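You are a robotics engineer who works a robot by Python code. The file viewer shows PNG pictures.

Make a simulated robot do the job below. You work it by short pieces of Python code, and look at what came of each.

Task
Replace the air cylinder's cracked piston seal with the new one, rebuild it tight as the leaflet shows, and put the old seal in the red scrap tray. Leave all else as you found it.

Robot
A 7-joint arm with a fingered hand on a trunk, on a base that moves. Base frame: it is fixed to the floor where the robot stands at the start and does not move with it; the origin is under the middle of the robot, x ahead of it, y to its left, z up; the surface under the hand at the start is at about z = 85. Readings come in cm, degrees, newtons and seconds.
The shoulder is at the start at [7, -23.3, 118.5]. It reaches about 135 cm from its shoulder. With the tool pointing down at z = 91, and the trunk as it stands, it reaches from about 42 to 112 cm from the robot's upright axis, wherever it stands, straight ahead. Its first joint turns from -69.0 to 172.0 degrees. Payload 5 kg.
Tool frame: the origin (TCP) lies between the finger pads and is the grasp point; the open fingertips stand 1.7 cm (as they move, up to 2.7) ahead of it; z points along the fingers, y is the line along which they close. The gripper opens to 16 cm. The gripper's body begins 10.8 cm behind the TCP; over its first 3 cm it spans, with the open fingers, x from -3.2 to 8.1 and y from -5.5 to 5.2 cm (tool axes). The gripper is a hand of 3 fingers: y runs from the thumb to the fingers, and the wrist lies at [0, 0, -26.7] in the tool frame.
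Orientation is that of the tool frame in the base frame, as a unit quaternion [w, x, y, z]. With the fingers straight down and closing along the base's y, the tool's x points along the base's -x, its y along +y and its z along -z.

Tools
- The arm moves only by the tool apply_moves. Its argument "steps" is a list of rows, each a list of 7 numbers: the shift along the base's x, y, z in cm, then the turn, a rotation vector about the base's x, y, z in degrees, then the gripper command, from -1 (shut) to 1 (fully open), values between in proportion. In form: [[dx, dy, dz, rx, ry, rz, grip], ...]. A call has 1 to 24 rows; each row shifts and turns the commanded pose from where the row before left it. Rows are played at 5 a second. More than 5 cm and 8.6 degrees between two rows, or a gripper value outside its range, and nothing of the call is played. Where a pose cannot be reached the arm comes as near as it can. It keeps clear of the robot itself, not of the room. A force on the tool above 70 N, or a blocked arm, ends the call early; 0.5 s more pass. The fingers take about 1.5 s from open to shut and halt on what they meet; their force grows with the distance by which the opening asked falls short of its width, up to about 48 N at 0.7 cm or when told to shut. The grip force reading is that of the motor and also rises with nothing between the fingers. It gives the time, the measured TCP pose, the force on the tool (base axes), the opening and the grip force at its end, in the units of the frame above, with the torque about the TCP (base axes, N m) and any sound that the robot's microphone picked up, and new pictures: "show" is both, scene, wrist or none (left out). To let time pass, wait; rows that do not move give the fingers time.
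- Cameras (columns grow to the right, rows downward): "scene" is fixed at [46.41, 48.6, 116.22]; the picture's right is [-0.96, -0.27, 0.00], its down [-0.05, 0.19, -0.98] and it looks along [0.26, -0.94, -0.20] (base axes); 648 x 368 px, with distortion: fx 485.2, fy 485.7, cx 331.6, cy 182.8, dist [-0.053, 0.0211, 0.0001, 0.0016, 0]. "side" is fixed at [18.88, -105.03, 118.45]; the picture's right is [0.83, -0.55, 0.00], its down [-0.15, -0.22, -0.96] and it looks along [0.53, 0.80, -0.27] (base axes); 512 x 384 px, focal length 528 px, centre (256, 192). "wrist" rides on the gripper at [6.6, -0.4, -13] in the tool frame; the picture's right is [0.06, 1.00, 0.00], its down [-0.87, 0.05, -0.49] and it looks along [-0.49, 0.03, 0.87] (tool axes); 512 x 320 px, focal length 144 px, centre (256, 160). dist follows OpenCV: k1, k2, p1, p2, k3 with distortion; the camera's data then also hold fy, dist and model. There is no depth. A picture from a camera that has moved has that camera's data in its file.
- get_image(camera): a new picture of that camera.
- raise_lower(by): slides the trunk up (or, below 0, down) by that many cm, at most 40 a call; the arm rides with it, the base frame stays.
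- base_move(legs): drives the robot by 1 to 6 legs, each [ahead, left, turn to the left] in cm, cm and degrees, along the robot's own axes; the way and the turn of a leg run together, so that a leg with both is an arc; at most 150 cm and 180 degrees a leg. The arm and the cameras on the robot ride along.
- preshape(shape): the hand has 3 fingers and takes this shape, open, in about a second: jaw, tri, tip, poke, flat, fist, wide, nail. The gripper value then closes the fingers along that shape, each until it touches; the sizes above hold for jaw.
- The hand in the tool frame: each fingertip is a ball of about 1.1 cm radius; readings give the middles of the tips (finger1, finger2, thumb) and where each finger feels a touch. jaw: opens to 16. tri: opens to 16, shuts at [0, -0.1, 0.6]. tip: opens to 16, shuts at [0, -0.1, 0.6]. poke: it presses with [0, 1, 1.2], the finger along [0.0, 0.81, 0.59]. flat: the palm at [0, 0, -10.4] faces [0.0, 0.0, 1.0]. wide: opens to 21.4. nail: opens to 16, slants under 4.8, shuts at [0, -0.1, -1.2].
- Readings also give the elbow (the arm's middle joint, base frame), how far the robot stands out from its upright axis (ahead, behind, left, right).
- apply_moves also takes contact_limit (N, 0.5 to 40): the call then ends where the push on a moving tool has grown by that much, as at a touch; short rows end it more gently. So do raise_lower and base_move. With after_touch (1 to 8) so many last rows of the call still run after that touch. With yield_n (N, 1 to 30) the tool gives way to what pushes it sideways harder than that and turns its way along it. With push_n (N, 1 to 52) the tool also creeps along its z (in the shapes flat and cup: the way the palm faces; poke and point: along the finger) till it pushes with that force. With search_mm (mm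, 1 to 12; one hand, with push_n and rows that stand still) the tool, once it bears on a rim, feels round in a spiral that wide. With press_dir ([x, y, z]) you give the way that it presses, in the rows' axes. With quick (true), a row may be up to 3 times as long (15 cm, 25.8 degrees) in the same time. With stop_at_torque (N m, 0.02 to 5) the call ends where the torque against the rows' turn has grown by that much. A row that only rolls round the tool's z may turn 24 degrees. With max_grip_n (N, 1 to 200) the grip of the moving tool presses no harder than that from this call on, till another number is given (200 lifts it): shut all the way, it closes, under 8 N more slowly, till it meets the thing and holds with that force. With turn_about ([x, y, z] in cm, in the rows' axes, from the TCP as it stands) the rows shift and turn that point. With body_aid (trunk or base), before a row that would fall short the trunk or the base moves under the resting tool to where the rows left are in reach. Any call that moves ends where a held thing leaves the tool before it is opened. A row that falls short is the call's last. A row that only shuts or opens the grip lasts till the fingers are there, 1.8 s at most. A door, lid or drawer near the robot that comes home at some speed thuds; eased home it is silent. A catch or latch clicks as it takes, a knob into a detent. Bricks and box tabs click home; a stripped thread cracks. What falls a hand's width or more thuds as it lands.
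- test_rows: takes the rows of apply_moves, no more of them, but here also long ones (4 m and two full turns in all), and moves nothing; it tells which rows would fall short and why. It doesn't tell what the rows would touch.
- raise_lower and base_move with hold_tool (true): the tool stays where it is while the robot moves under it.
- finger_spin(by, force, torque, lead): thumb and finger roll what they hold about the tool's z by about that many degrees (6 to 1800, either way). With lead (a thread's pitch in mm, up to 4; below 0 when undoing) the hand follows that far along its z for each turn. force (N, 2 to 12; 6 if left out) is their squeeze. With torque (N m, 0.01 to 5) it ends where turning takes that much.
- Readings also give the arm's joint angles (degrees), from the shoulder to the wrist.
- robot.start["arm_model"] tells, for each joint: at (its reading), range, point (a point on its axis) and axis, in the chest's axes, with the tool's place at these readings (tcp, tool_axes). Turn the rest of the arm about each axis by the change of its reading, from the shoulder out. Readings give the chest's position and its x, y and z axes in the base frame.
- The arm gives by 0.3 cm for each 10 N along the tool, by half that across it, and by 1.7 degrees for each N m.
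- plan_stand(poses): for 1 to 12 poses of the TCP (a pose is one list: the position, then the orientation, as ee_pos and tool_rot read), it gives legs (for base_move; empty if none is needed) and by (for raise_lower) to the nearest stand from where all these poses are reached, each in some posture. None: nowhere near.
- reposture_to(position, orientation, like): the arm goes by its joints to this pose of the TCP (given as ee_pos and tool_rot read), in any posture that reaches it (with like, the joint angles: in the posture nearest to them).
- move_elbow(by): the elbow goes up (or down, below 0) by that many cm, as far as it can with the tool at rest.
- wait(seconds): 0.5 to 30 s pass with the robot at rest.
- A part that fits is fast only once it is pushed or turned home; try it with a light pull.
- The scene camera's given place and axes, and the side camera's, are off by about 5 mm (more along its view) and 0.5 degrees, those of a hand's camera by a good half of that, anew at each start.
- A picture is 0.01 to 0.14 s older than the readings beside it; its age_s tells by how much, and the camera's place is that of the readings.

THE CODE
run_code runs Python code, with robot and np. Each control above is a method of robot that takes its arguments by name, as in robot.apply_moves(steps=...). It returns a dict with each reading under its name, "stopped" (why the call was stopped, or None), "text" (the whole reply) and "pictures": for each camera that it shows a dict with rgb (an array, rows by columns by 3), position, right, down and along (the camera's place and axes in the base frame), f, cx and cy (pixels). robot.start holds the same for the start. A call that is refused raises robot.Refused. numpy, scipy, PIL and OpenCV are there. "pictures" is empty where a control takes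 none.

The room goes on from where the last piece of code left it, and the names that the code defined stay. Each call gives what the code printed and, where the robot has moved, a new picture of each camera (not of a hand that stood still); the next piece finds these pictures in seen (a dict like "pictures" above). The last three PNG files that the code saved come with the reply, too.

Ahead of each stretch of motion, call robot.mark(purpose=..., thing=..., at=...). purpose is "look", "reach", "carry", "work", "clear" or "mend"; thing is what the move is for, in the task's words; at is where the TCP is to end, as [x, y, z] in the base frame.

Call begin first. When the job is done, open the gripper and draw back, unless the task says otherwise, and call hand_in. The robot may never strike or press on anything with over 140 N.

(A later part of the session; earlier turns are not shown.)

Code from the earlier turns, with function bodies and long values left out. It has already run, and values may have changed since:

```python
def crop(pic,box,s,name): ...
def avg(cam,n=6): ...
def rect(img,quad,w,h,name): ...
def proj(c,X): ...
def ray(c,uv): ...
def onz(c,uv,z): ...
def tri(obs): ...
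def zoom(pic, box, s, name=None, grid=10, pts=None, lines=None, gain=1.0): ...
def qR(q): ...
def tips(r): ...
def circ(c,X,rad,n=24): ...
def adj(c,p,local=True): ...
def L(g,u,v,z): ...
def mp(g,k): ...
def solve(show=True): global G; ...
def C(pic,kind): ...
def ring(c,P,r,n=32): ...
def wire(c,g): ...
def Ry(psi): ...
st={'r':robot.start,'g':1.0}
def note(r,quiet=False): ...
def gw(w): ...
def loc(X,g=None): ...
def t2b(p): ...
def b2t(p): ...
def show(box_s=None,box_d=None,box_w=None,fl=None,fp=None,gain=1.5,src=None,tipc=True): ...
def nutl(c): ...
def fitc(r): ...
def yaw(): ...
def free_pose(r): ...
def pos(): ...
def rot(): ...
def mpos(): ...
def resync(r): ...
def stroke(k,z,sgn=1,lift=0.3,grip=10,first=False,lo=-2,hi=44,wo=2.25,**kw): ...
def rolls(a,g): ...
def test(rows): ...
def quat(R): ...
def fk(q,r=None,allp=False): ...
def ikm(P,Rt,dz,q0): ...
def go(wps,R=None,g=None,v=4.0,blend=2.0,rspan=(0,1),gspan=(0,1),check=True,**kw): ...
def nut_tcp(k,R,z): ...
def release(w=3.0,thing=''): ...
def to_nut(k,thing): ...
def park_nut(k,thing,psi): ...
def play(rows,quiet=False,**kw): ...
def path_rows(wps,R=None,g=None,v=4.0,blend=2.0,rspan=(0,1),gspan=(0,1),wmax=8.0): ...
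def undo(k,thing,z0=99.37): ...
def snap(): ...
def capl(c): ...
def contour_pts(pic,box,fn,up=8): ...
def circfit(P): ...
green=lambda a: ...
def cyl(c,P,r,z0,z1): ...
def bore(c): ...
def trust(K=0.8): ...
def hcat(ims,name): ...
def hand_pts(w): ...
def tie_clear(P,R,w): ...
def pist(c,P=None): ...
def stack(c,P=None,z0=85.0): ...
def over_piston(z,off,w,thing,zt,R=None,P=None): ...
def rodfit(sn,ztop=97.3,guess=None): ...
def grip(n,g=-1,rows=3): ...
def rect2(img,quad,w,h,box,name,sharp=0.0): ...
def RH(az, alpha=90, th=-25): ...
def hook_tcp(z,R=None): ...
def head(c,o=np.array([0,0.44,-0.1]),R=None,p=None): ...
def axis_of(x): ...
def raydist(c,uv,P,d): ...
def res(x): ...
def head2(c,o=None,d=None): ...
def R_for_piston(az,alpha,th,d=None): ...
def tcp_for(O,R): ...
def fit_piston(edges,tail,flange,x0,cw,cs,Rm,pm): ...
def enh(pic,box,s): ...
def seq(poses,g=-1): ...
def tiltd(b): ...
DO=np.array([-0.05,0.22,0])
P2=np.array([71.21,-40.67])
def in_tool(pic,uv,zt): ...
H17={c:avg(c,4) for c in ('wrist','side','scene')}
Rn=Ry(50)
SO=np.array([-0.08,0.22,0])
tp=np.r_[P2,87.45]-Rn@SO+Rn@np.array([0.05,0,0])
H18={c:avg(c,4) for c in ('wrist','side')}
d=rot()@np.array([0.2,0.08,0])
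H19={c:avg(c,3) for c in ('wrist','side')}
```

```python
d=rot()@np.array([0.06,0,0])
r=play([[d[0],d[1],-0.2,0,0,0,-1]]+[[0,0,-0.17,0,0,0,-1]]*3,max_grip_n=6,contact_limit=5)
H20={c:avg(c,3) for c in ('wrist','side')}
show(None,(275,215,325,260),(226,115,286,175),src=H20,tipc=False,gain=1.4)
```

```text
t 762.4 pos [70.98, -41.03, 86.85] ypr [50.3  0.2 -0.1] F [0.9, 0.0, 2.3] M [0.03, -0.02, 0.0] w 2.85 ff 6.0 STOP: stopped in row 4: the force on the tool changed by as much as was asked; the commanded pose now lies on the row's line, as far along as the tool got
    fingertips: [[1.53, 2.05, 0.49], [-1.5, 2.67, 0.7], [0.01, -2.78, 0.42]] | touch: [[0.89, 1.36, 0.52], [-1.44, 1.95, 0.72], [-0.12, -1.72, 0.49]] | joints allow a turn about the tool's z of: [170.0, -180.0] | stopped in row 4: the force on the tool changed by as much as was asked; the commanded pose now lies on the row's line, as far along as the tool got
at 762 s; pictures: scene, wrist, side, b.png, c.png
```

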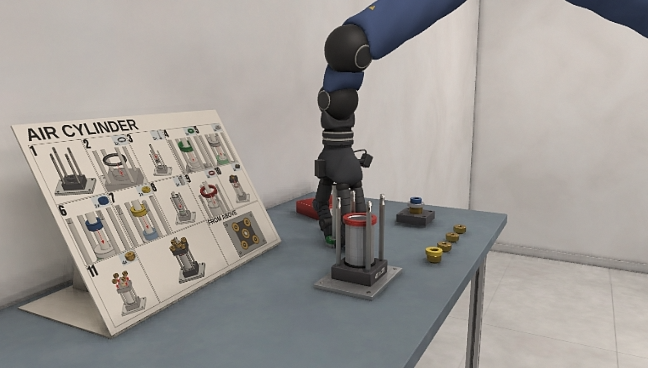

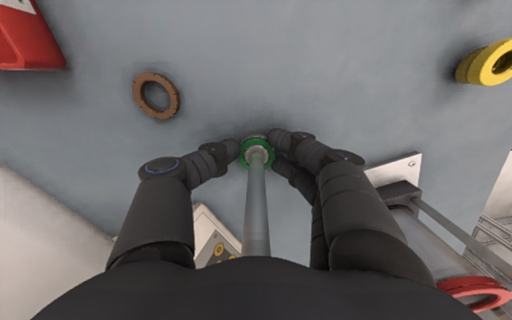

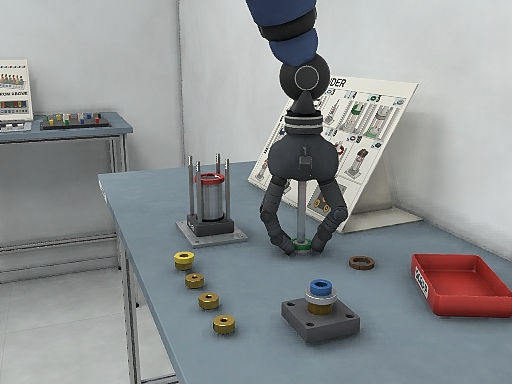

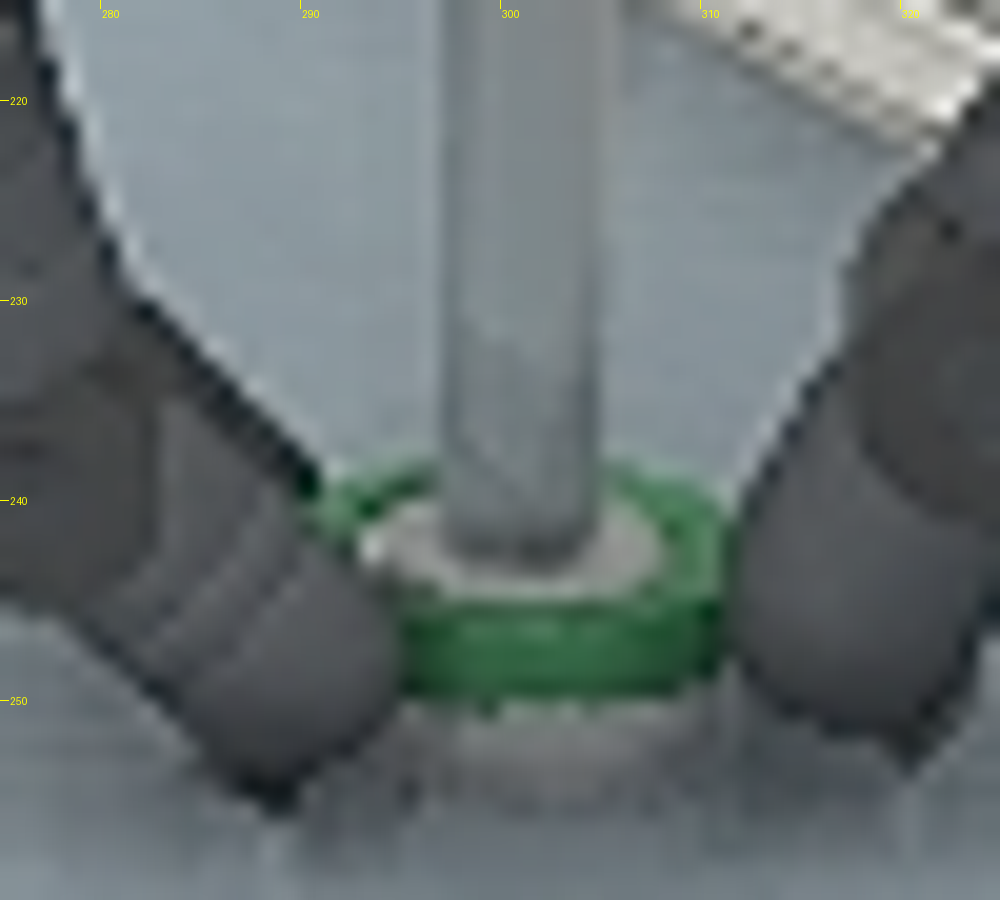

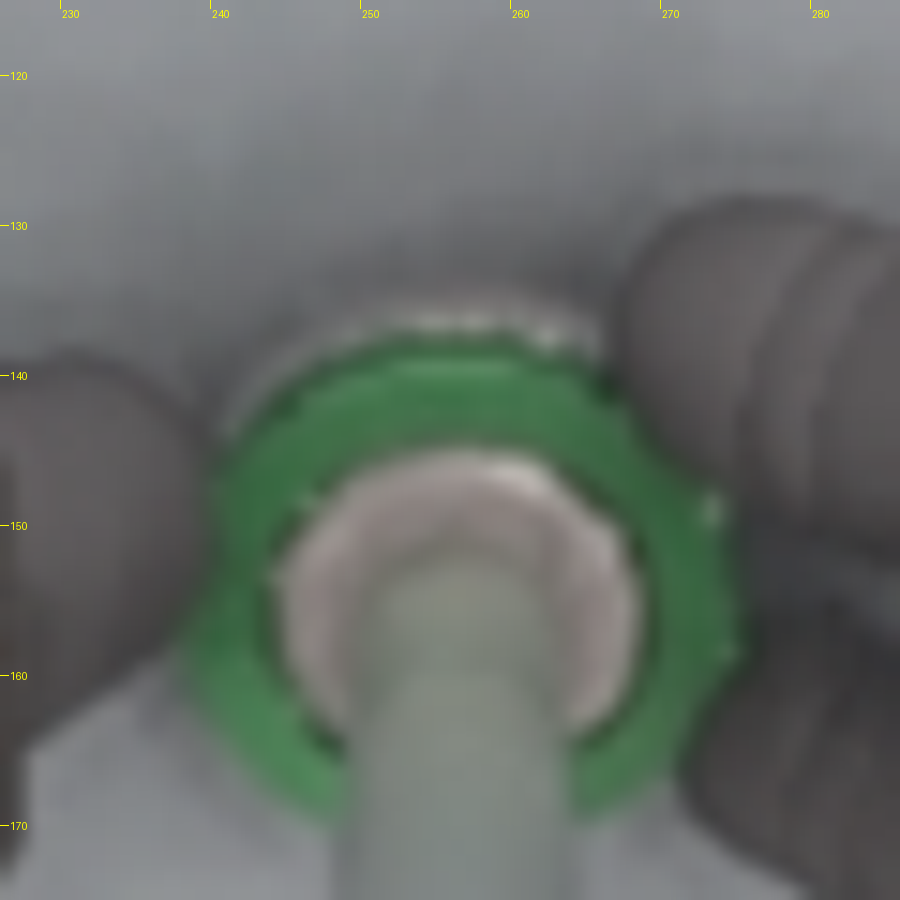

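```python
robot.mark(purpose='clear',thing='new seal',at=[71.4,-40.85,101])
r=play([[0,0,0.12,0,0,0,gw(4.3)]])
Rn=Ry(50); tp=np.array([57.86,-61.47,89.9])
robot.mark(purpose='reach',thing='piston disc with the blue ring',at=list(tp)); p=pos()
r=go([[p[0]+0.2,p[1]+0.15,104],[tp[0],tp[1],100],tp+[0,0,1.2]],Rn,v=3.4,blend=4)
H21={c:avg(c,4) for c in ('wrist','side','scene')}
show((315,215,360,255),(275,215,325,260),(216,105,296,185),src=H21,tipc=False,gain=1.4,fl=lambda c:stack(c,P2)[:2]+[ring(c,np.r_[t2b(DO)[:2],89.65],1.93)])
```

```text
t 763.1 pos [71.02, -41.04, 86.88] ypr [50.3  0.2 -0.1] F [0.1, -0.1, 0.1] M [-0.01, 0.0, -0.02] w 3.16 ff 0.1 STOP: None
    fingertips: [[1.54, 2.2, 0.56], [-1.51, 2.84, 0.67], [0.03, -2.96, 0.45]] | joints allow a turn about the tool's z of: [170.0, -180.0]
t 767.3 pos [57.76, -61.45, 91.13] ypr [49.8 -0.   0.1] F [1.1, 0.5, 0.2] M [0.01, 0.0, 0.0] w 4.24 ff 0.1 STOP: None
    fingertips: [[1.55, 3.19, 0.59], [-1.47, 3.2, 0.62], [-0.04, -3.47, 0.54]] | joints allow a turn about the tool's z of: [190.0, -160.0]
at 767 s; pictures: scene, wrist, side, a.png, b.png, c.png
```

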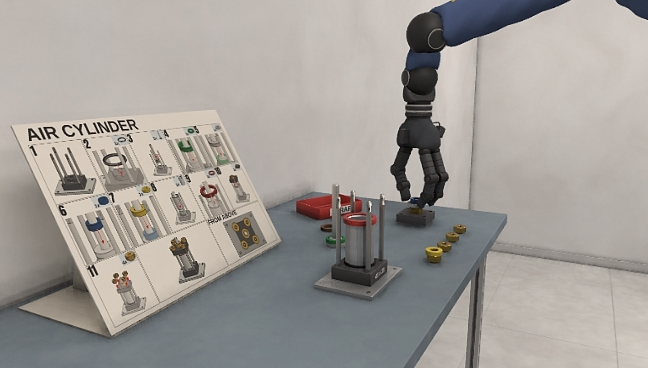

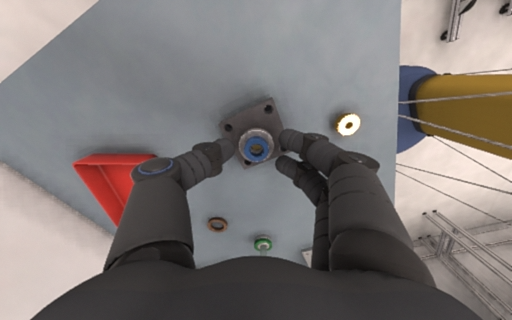

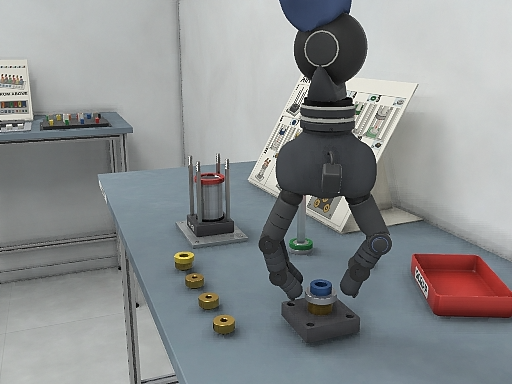

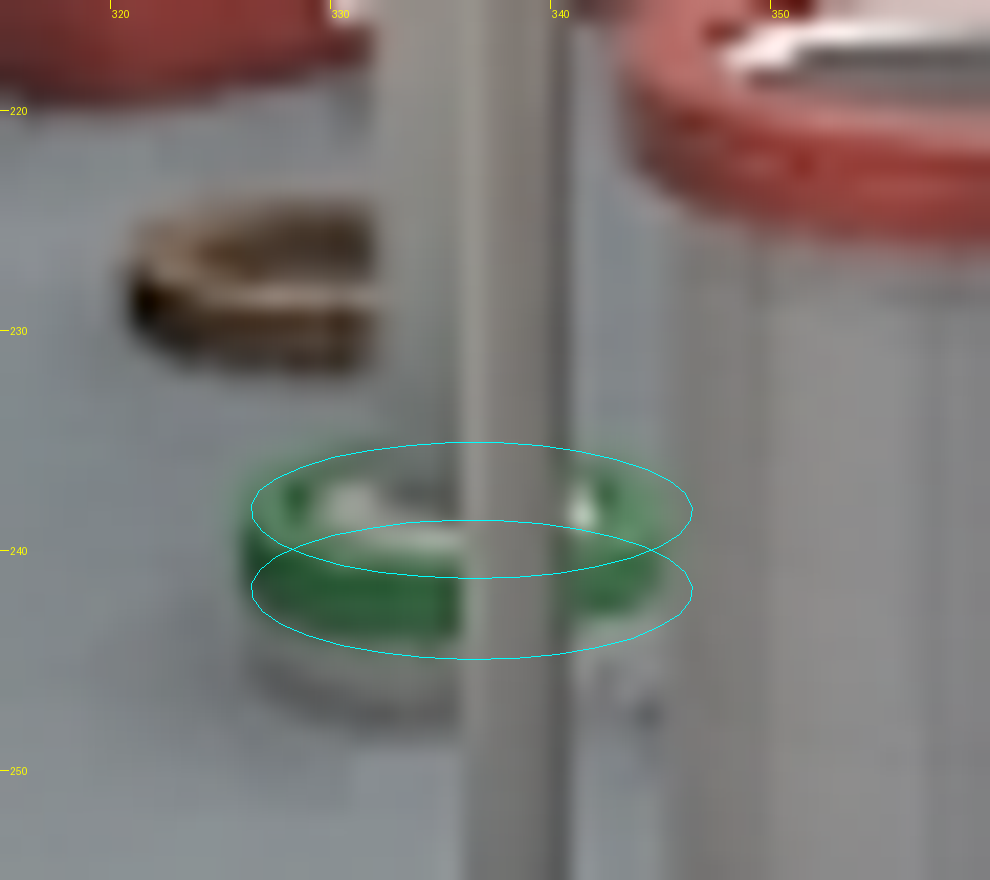

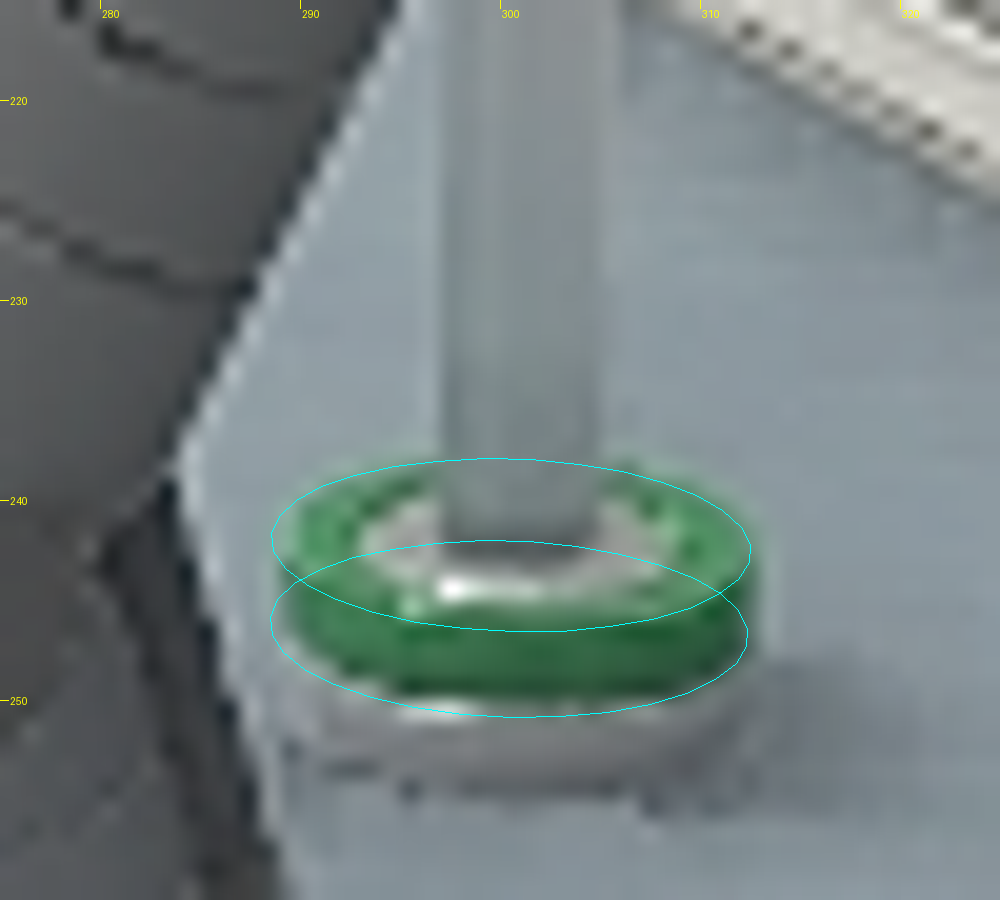

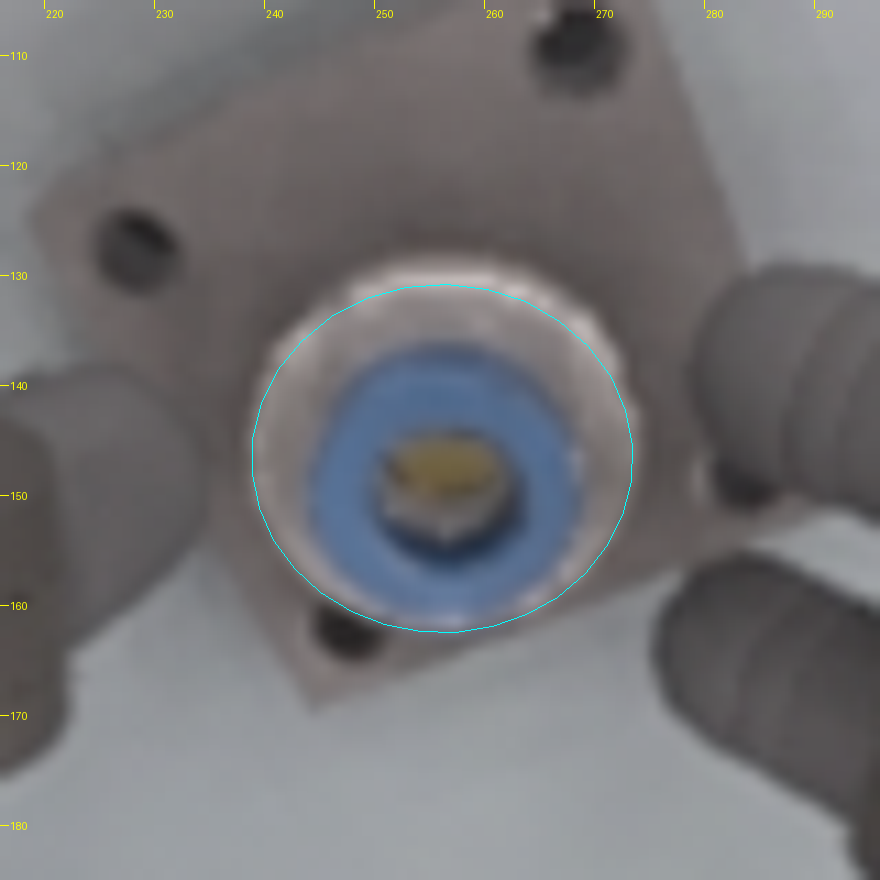

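```python
trust()
r=go([tp],Rn,v=0.45)
r=grip(7)
DG2=dict(st['r']); DGW2=avg('wrist',4)
P2=np.array([71.3,-40.7]); P1=P2
q=in_tool(DGW2,(257.5,155.5),-0.8); print('guess',q)
t2=np.r_[P2,99.3]-Rn@DO; p=pos()
robot.mark(purpose='carry',thing='piston disc with the blue ring',at=[t2[0],t2[1],87.7])
r=go([[p[0],p[1],98],[t2[0]-1.5,t2[1]-2.3,101.6],[t2[0],t2[1],101.3],t2],Rn,v=2.6,blend=4)
r=note(robot.wait(seconds=0.5))
H22={c:avg(c,5) for c in ('wrist','side','scene')}
show((315,160,360,200),(280,150,325,195),(226,110,286,175),src=H22,tipc=False,gain=1.4,fl=lambda c:[ring(c,np.r_[P2,97.3],0.5),ring(c,t2b(DO+[0,0,-0.75]),0.72),ring(c,t2b(DO+[0,0,-0.75]),1.25)])
```

```text
t 768.3 pos [57.78, -61.43, 89.95] ypr [49.8  0.1  0.2] F [-0.7, -0.5, 0.0] M [0.01, -0.01, 0.01] w 4.24 ff 0.1 STOP: None
    fingertips: [[1.55, 3.19, 0.59], [-1.47, 3.2, 0.62], [-0.04, -3.47, 0.54]] | joints allow a turn about the tool's z of: [190.0, -160.0]
t 769.7 pos [57.76, -61.42, 89.97] ypr [49.8 -0.   0.1] F [-0.3, 0.3, 0.2] M [0.01, -0.03, -0.03] w 2.82 ff 7.6 STOP: None
    mean force: [-0.21, -0.11, 0.2] | fingertips: [[1.48, 2.65, 0.6], [-1.48, 2.61, 0.78], [-0.03, -2.57, 0.46]] | touch: [[1.07, 1.78, 0.64], [-1.05, 1.91, 0.68], [0.11, -1.59, 0.5]] | joints allow a turn about the tool's z of: [190.0, -160.0]
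touch circle: tool [-0.09  0.29] r 1.89 base [ 57.64 -61.19  89.33]
guess [ 0.02  0.12 -0.8 ]
t 773.6 pos [71.5, -40.83, 99.24] ypr [50.4  0.3  0.1] F [0.4, -0.5, -0.9] M [-0.01, -0.01, -0.03] w 2.92 ff 7.1 STOP: None
    fingertips: [[1.48, 2.65, 0.6], [-1.52, 2.53, 0.57], [-0.03, -2.57, 0.46]] | touch: [[1.03, 1.83, 0.64], [-1.15, 1.77, 0.56], [0.07, -1.75, 0.57]] | joints allow a turn about the tool's z of: [170.0, -180.0]
t 774.1 pos [71.51, -40.85, 99.24] ypr [50.4  0.3  0.1] F [-0.2, -0.8, 0.7] M [-0.02, -0.01, 0.02] w 2.92 ff 6.7 STOP: None
    mean force: [0.46, 0.09, -0.33] | fingertips: [[1.48, 2.65, 0.6], [-1.52, 2.53, 0.57], [-0.03, -2.57, 0.46]] | touch: [[1.04, 1.83, 0.6], [-1.06, 1.85, 0.58], [0.16, -1.75, 0.49]]
at 774 s; pictures: scene, wrist, side, a.png, b.png, c.png
```

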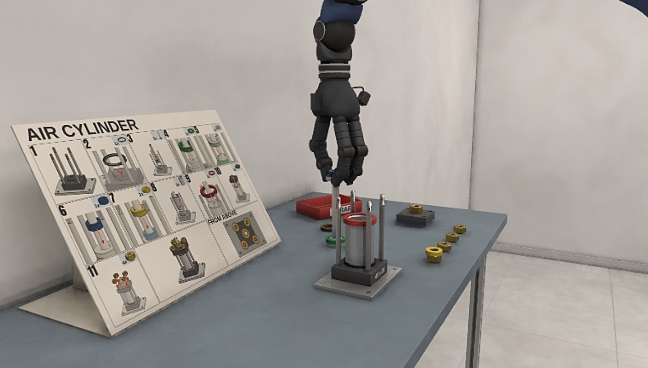

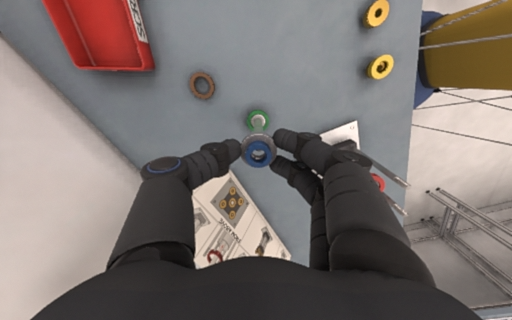

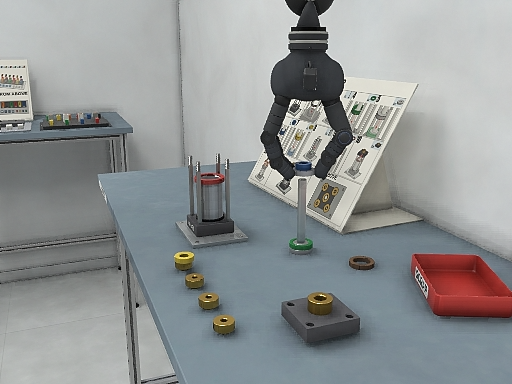

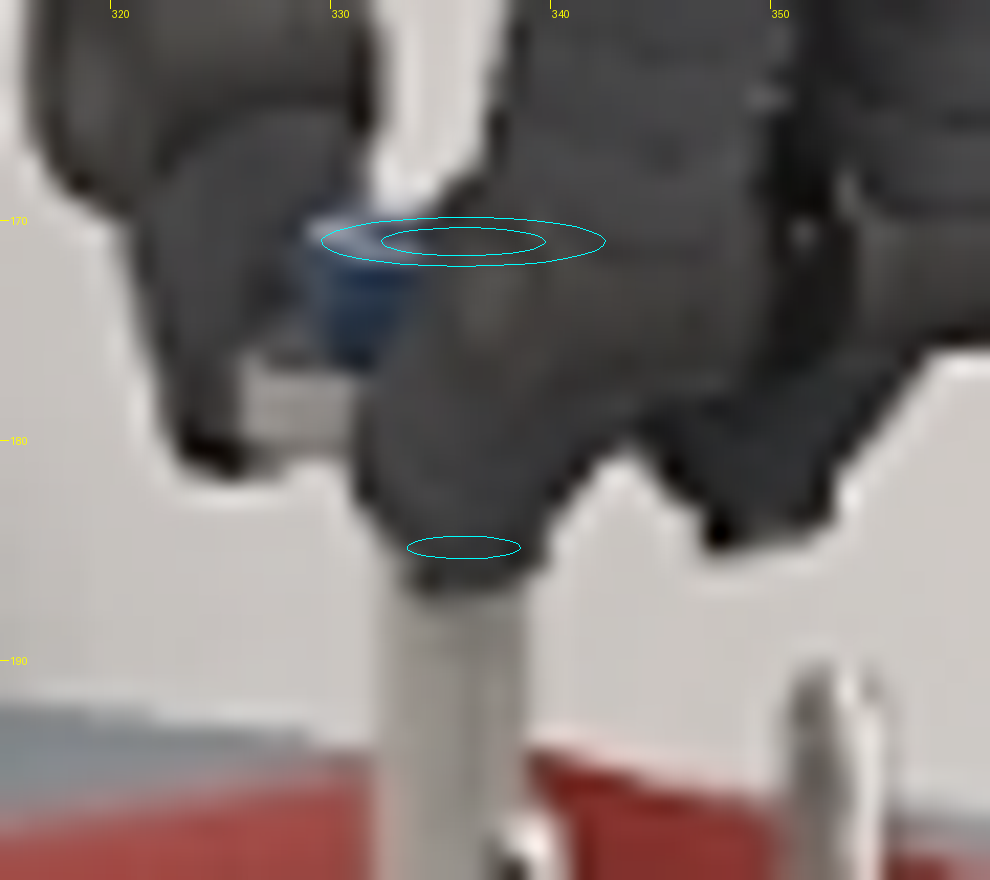

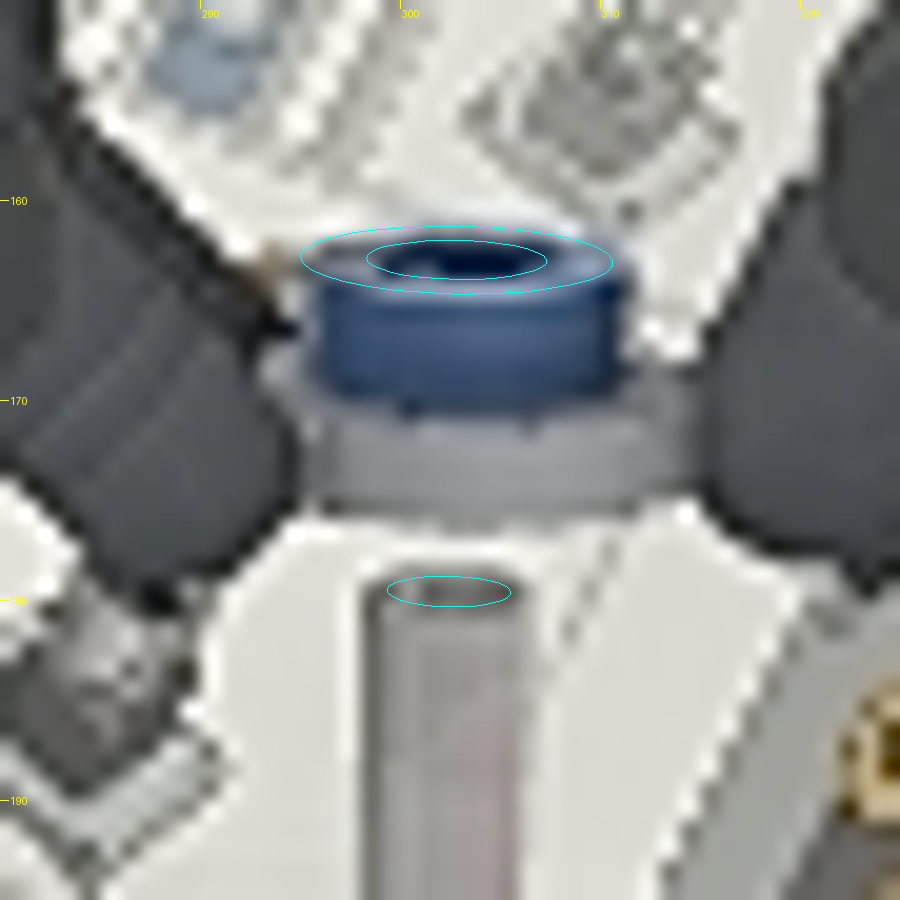

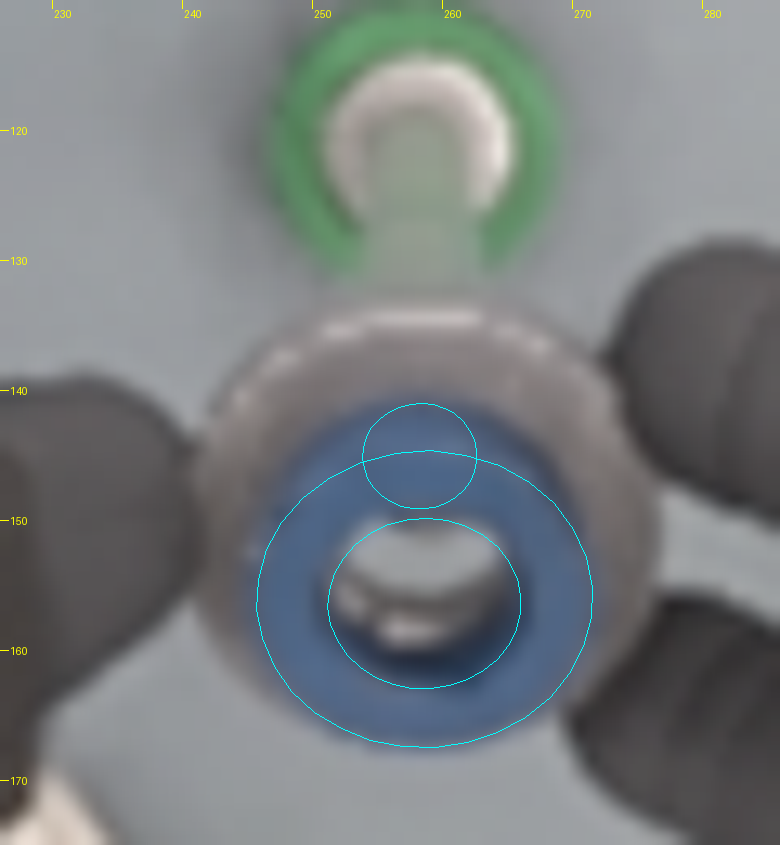

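```python
r=play([[-0.05,0.15,-0.25,0,0,0,-1]]+[[0,0,-0.4,0,0,0,-1]]*8,contact_limit=2)
H23={c:avg(c,3) for c in ('wrist','side')}
show(None,(275,160,330,260),(226,110,286,185),src=H23,tipc=False,gain=1.4)
```

```text
t 776.2 pos [71.38, -40.63, 96.06] ypr [50.4  0.3  0.3] F [0.4, 1.0, -0.6] M [0.03, -0.01, -0.03] w 2.92 ff 7.0 STOP: None
    fingertips: [[1.48, 2.65, 0.6], [-1.52, 2.53, 0.57], [-0.03, -2.57, 0.46]] | touch: [[1.05, 1.81, 0.59], [-1.1, 1.83, 0.65], [0.13, -1.7, 0.46]] | joints allow a turn about the tool's z of: [170.0, -180.0]
at 776 s; pictures: scene, wrist, side, b.png, c.png
```

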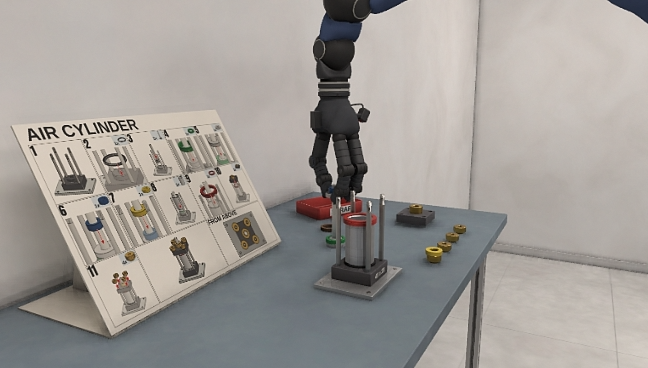

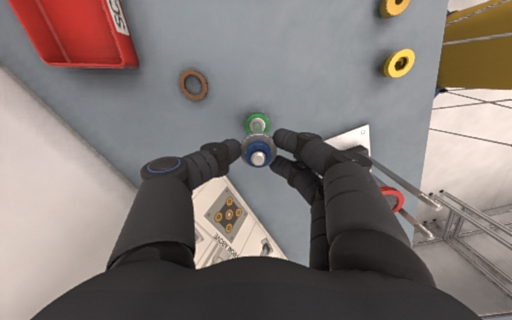

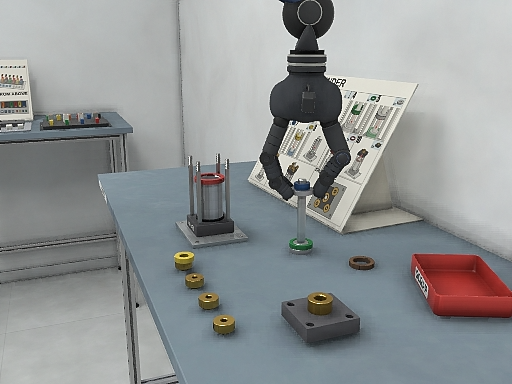

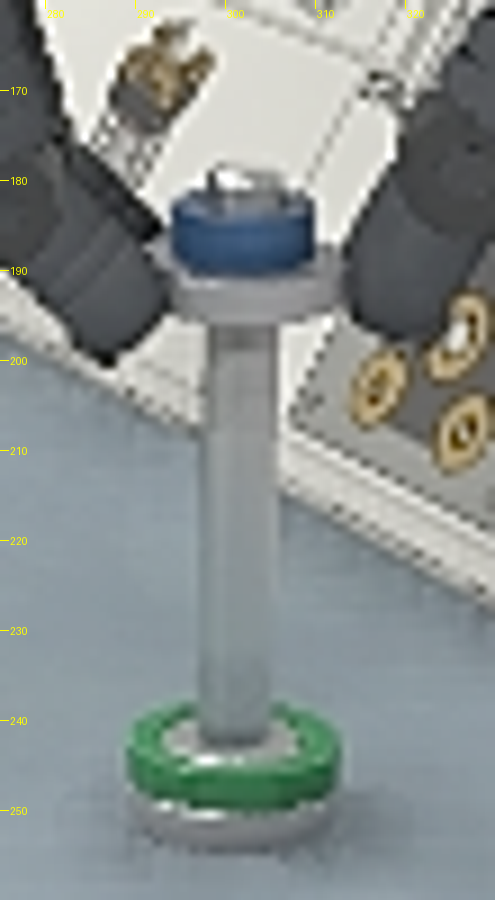

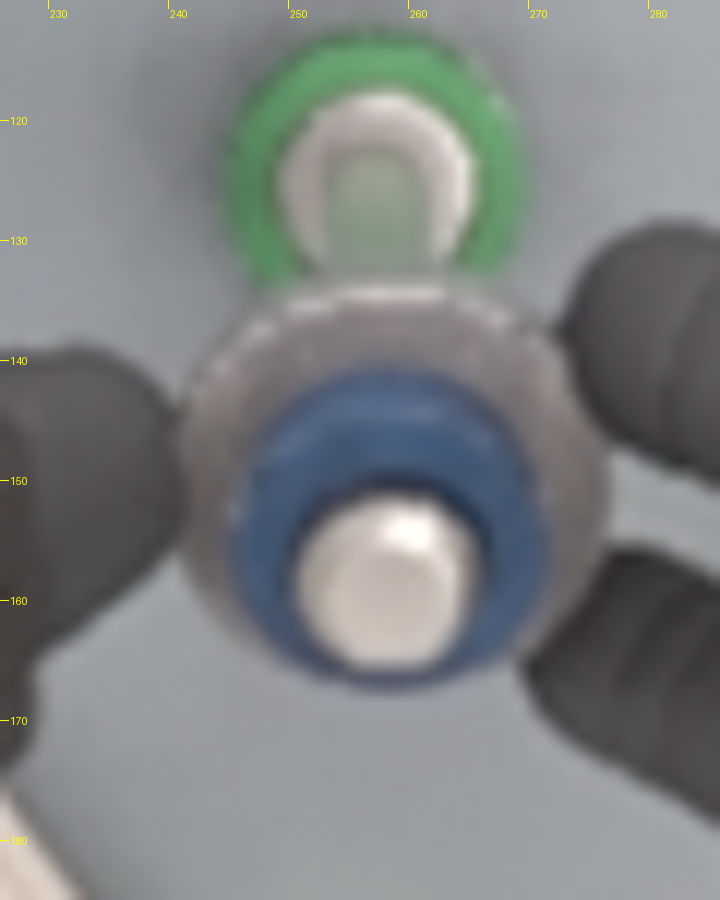

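```python
trust(0.6); p=pos()
r=go([[p[0]+0.05,p[1]-0.08,88.7]],v=1.3,contact_limit=4)
if not r['stopped']: r=go([pos()-[0,0,1.4]],v=0.35,contact_limit=3)
H24={c:avg(c,3) for c in ('wrist','side')}
show(None,(275,210,330,260),(226,110,286,185),src=H24,tipc=False,gain=1.4)
```

```text
t 779.7 pos [71.43, -40.66, 88.51] ypr [50.3  0.3  0.2] F [0.0, 0.1, -0.5] M [-0.01, 0.02, 0.0] w 2.92 ff 6.8 STOP: None
    fingertips: [[1.48, 2.65, 0.6], [-1.52, 2.53, 0.57], [-0.03, -2.57, 0.46]] | touch: [[1.07, 1.92, 0.59], [-1.11, 1.75, 0.55], [0.09, -1.59, 0.46]] | joints allow a turn about the tool's z of: [170.0, -180.0]
t 781.4 pos [71.51, -40.85, 87.64] ypr [50.4  0.3  0.1] F [0.1, -0.1, 0.7] M [0.01, -0.02, 0.0] w 2.87 ff 6.8 STOP: stopped in row 6: the force on the tool changed by as much as was asked; the commanded pose now lies on the row's line, as far along as the tool got
    fingertips: [[1.49, 2.53, 0.53], [-1.53, 2.48, 0.64], [-0.03, -2.57, 0.46]] | touch: [[1.14, 1.81, 0.6], [-1.01, 1.85, 0.61], [0.07, -1.63, 0.48]] | joints allow a turn about the tool's z of: [170.0, -180.0] | stopped in row 6: the force on the tool changed by as much as was asked; the commanded pose now lies on the row's line, as far along as the tool got
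at 781 s; pictures: scene, wrist, side, b.png, c.png
```

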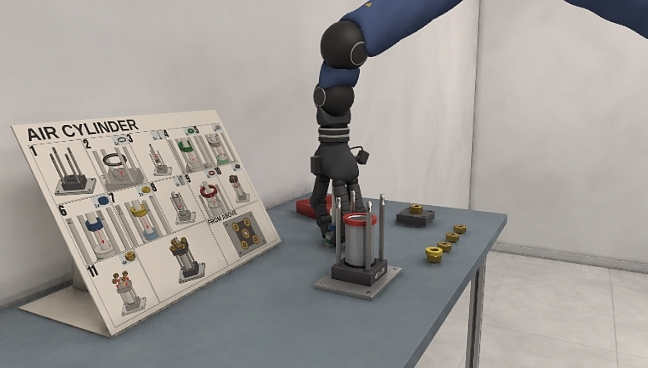

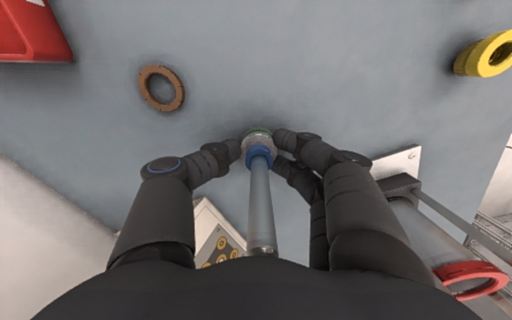

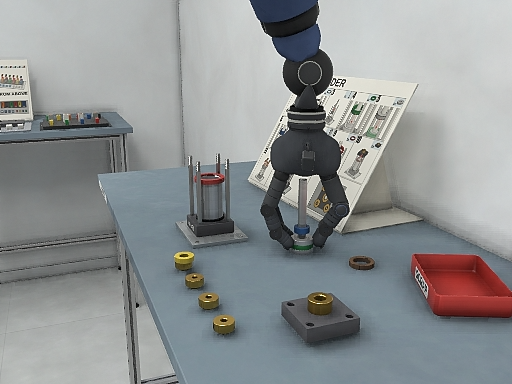

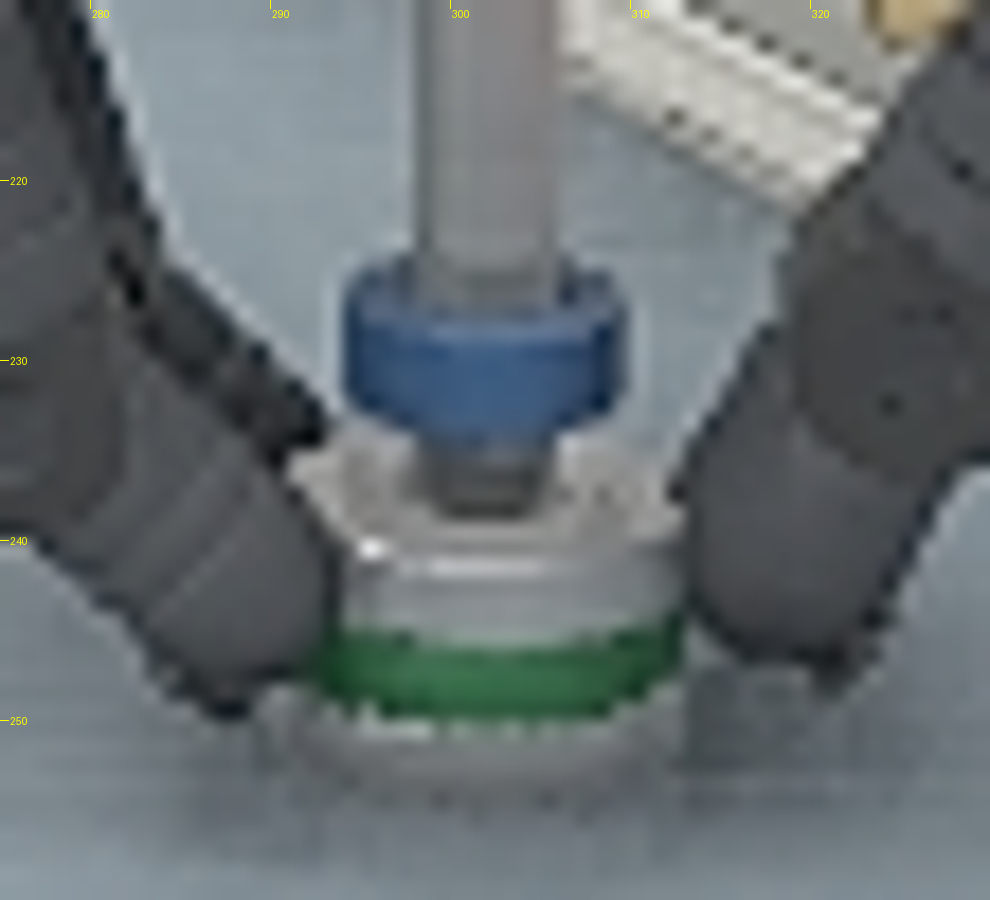

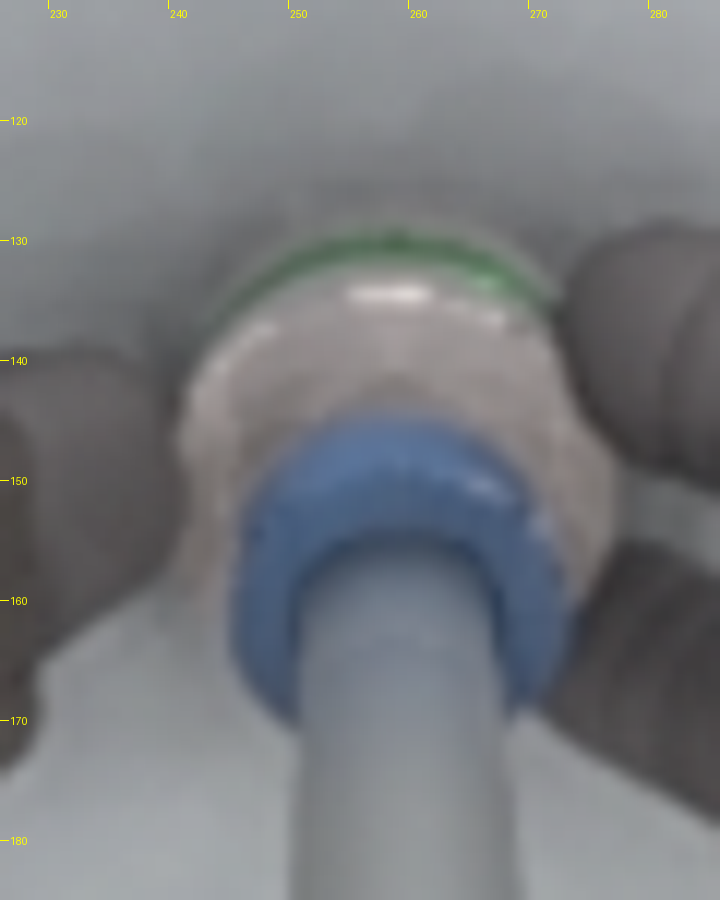

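```python
P2=np.array([71.36,-40.68]); P1=P2
tp=np.r_[P2,91.2]-Rn@np.array([0,0.36,0])
robot.mark(purpose='reach',thing='blue ring',at=list(tp-[0,0,0.5]))
r=play([[0,0,0,0,0,0,gw(3.7)]],quiet=True)
r=go([tp],Rn,v=1.3)
r=play([[0,0,0,0,0,0,gw(0.9)]],max_grip_n=30)
H25={c:avg(c,3) for c in ('wrist','side')}
show(None,(275,200,330,260),(226,110,286,185),src=H25,tipc=False,gain=1.4,fl=lambda c:[ring(c,np.r_[P2,89.15],1.25)])
```

```text
t 783.8 pos [71.6, -40.93, 91.08] ypr [49.9 -0.4 -0.2] F [-0.6, -0.3, 0.2] M [0.04, 0.01, 0.02] w 3.57 ff 0.1 STOP: None
    fingertips: [[1.47, 2.96, 0.57], [-1.48, 2.86, 0.61], [0.06, -2.96, 0.5]] | joints allow a turn about the tool's z of: [170.0, -180.0]
t 785.3 pos [71.65, -40.94, 91.11] ypr [49.8 -0.3 -0.1] F [0.3, -0.5, 1.5] M [-0.03, 0.0, 0.0] w 0.84 ff 0.1 STOP: None
    mean force: [-0.2, 0.1, 0.93] | fingertips: [[1.42, 1.38, 0.6], [-1.53, 1.43, 0.64], [-0.04, -1.59, 0.47]] | touch: [-, -, [-0.05, -0.83, 0.86]] | joints allow a turn about the tool's z of: [170.0, -180.0]
at 786 s; pictures: scene, wrist, side, b.png, c.png
```

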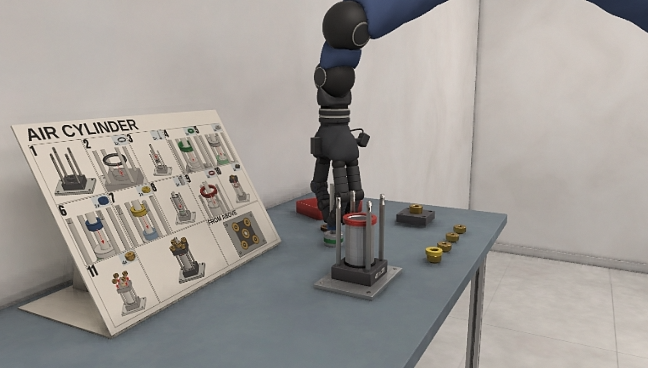

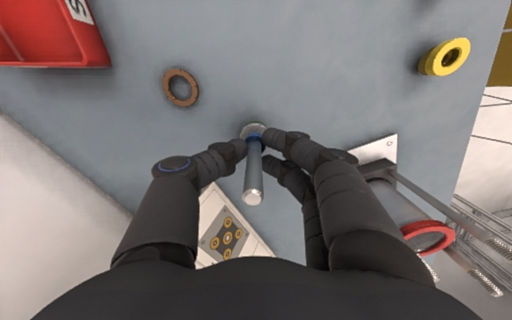

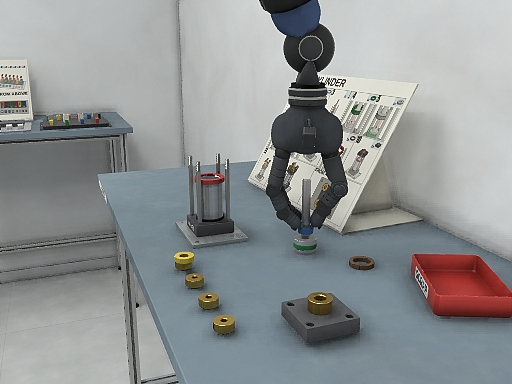

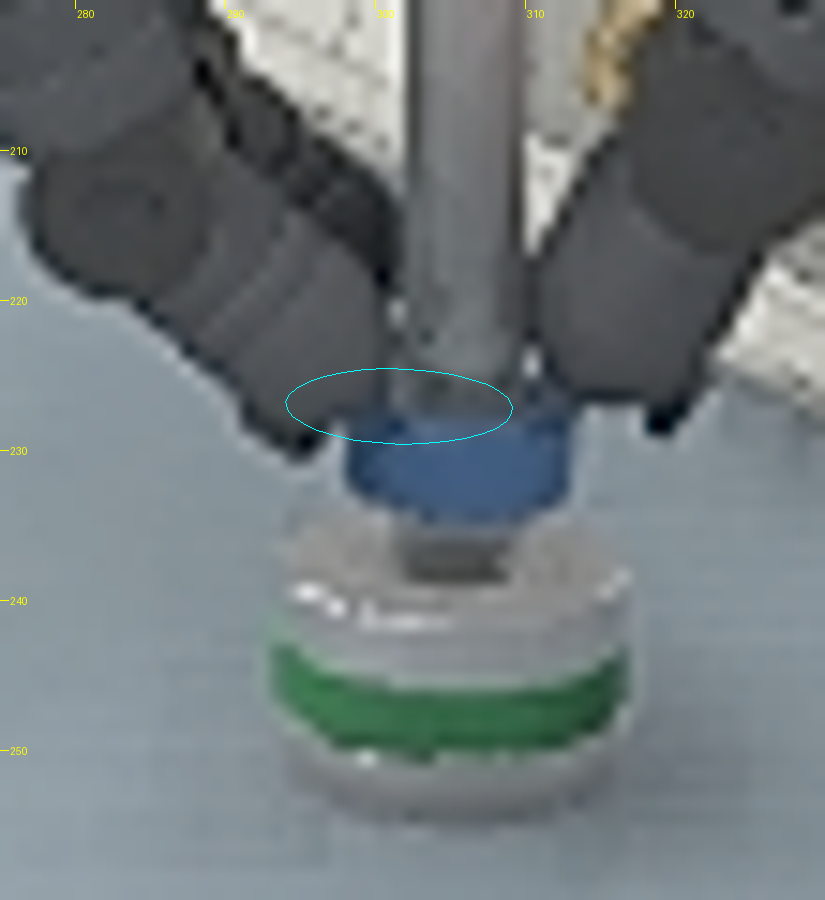

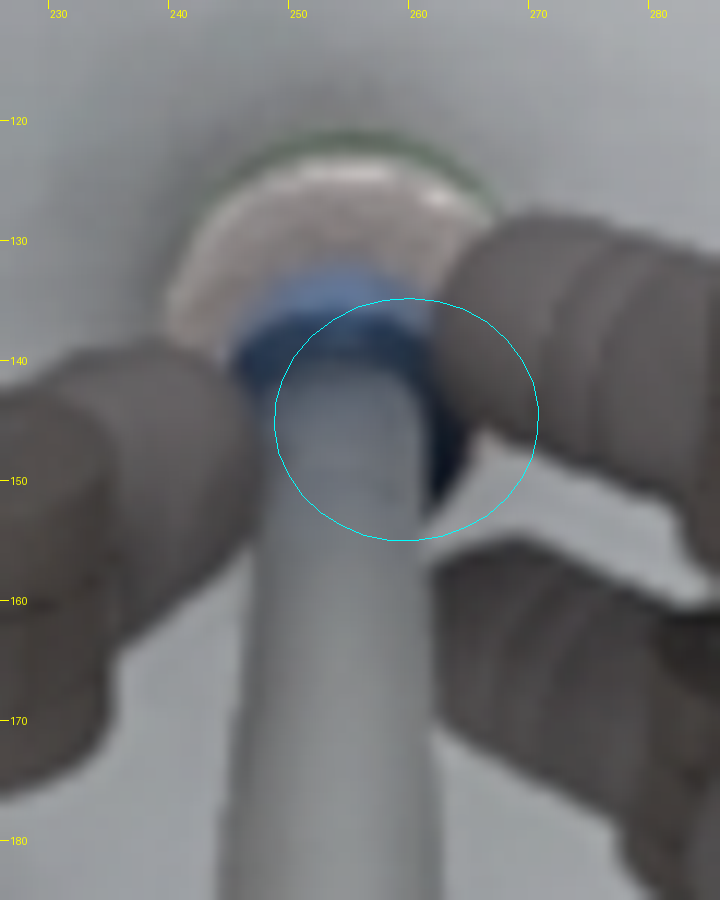

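```python
trust()
P2=t2b([0.0,-0.16,0])[:2]; P1=P2; print(P2)
tp=np.r_[P2,90.7]-Rn@np.array([0,0.28,0])
robot.mark(purpose='work',thing='blue ring: press it home',at=list(tp-[0,0,1.2]))
r=go([tp],Rn,v=0.4)
r=play([[0,0,-0.25,0,0,0,st['g']]]*9,contact_limit=22)
H26={c:avg(c,3) for c in ('wrist','side')}
show(None,(280,205,335,260),(226,110,286,185),src=H26,tipc=False,gain=1.4)
```

```text
[ 71.77 -41.04]
t 786.4 pos [72.01, -41.09, 90.6] ypr [49.9 -0.3 -0.1] F [0.4, 0.9, 0.3] M [0.02, 0.03, 0.02] w 0.89 ff 0.0 STOP: None
    fingertips: [[1.5, 1.44, 0.55], [-1.52, 1.49, 0.62], [-0.04, -1.59, 0.47]] | touch: [[1.1, 0.96, 1.44], -, [0.15, -0.73, 1.07]] | joints allow a turn about the tool's z of: [170.0, -180.0]
t 789.1 pos [72.0, -41.13, 89.59] ypr [49.9 -0.3 -0.1] F [-0.6, 0.7, 7.3] M [-0.01, 0.05, -0.01] w 0.88 ff 0.0 STOP: stopped in row 9: the force on the tool changed by as much as was asked; the commanded pose now lies on the row's line, as far along as the tool got
    fingertips: [[1.49, 1.64, 0.76], [-1.49, 1.55, 0.7], [0.02, -1.71, 0.5]] | touch: [[1.07, 1.07, 1.19], [-0.93, 1.22, 1.12], [0.11, -0.86, 1.2]] | joints allow a turn about the tool's z of: [170.0, -180.0] | heard: snap | stopped in row 9: the force on the tool changed by as much as was asked; the commanded pose now lies on the row's line, as far along as the tool got
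at 789 s; pictures: scene, wrist, side, b.png, c.png
```

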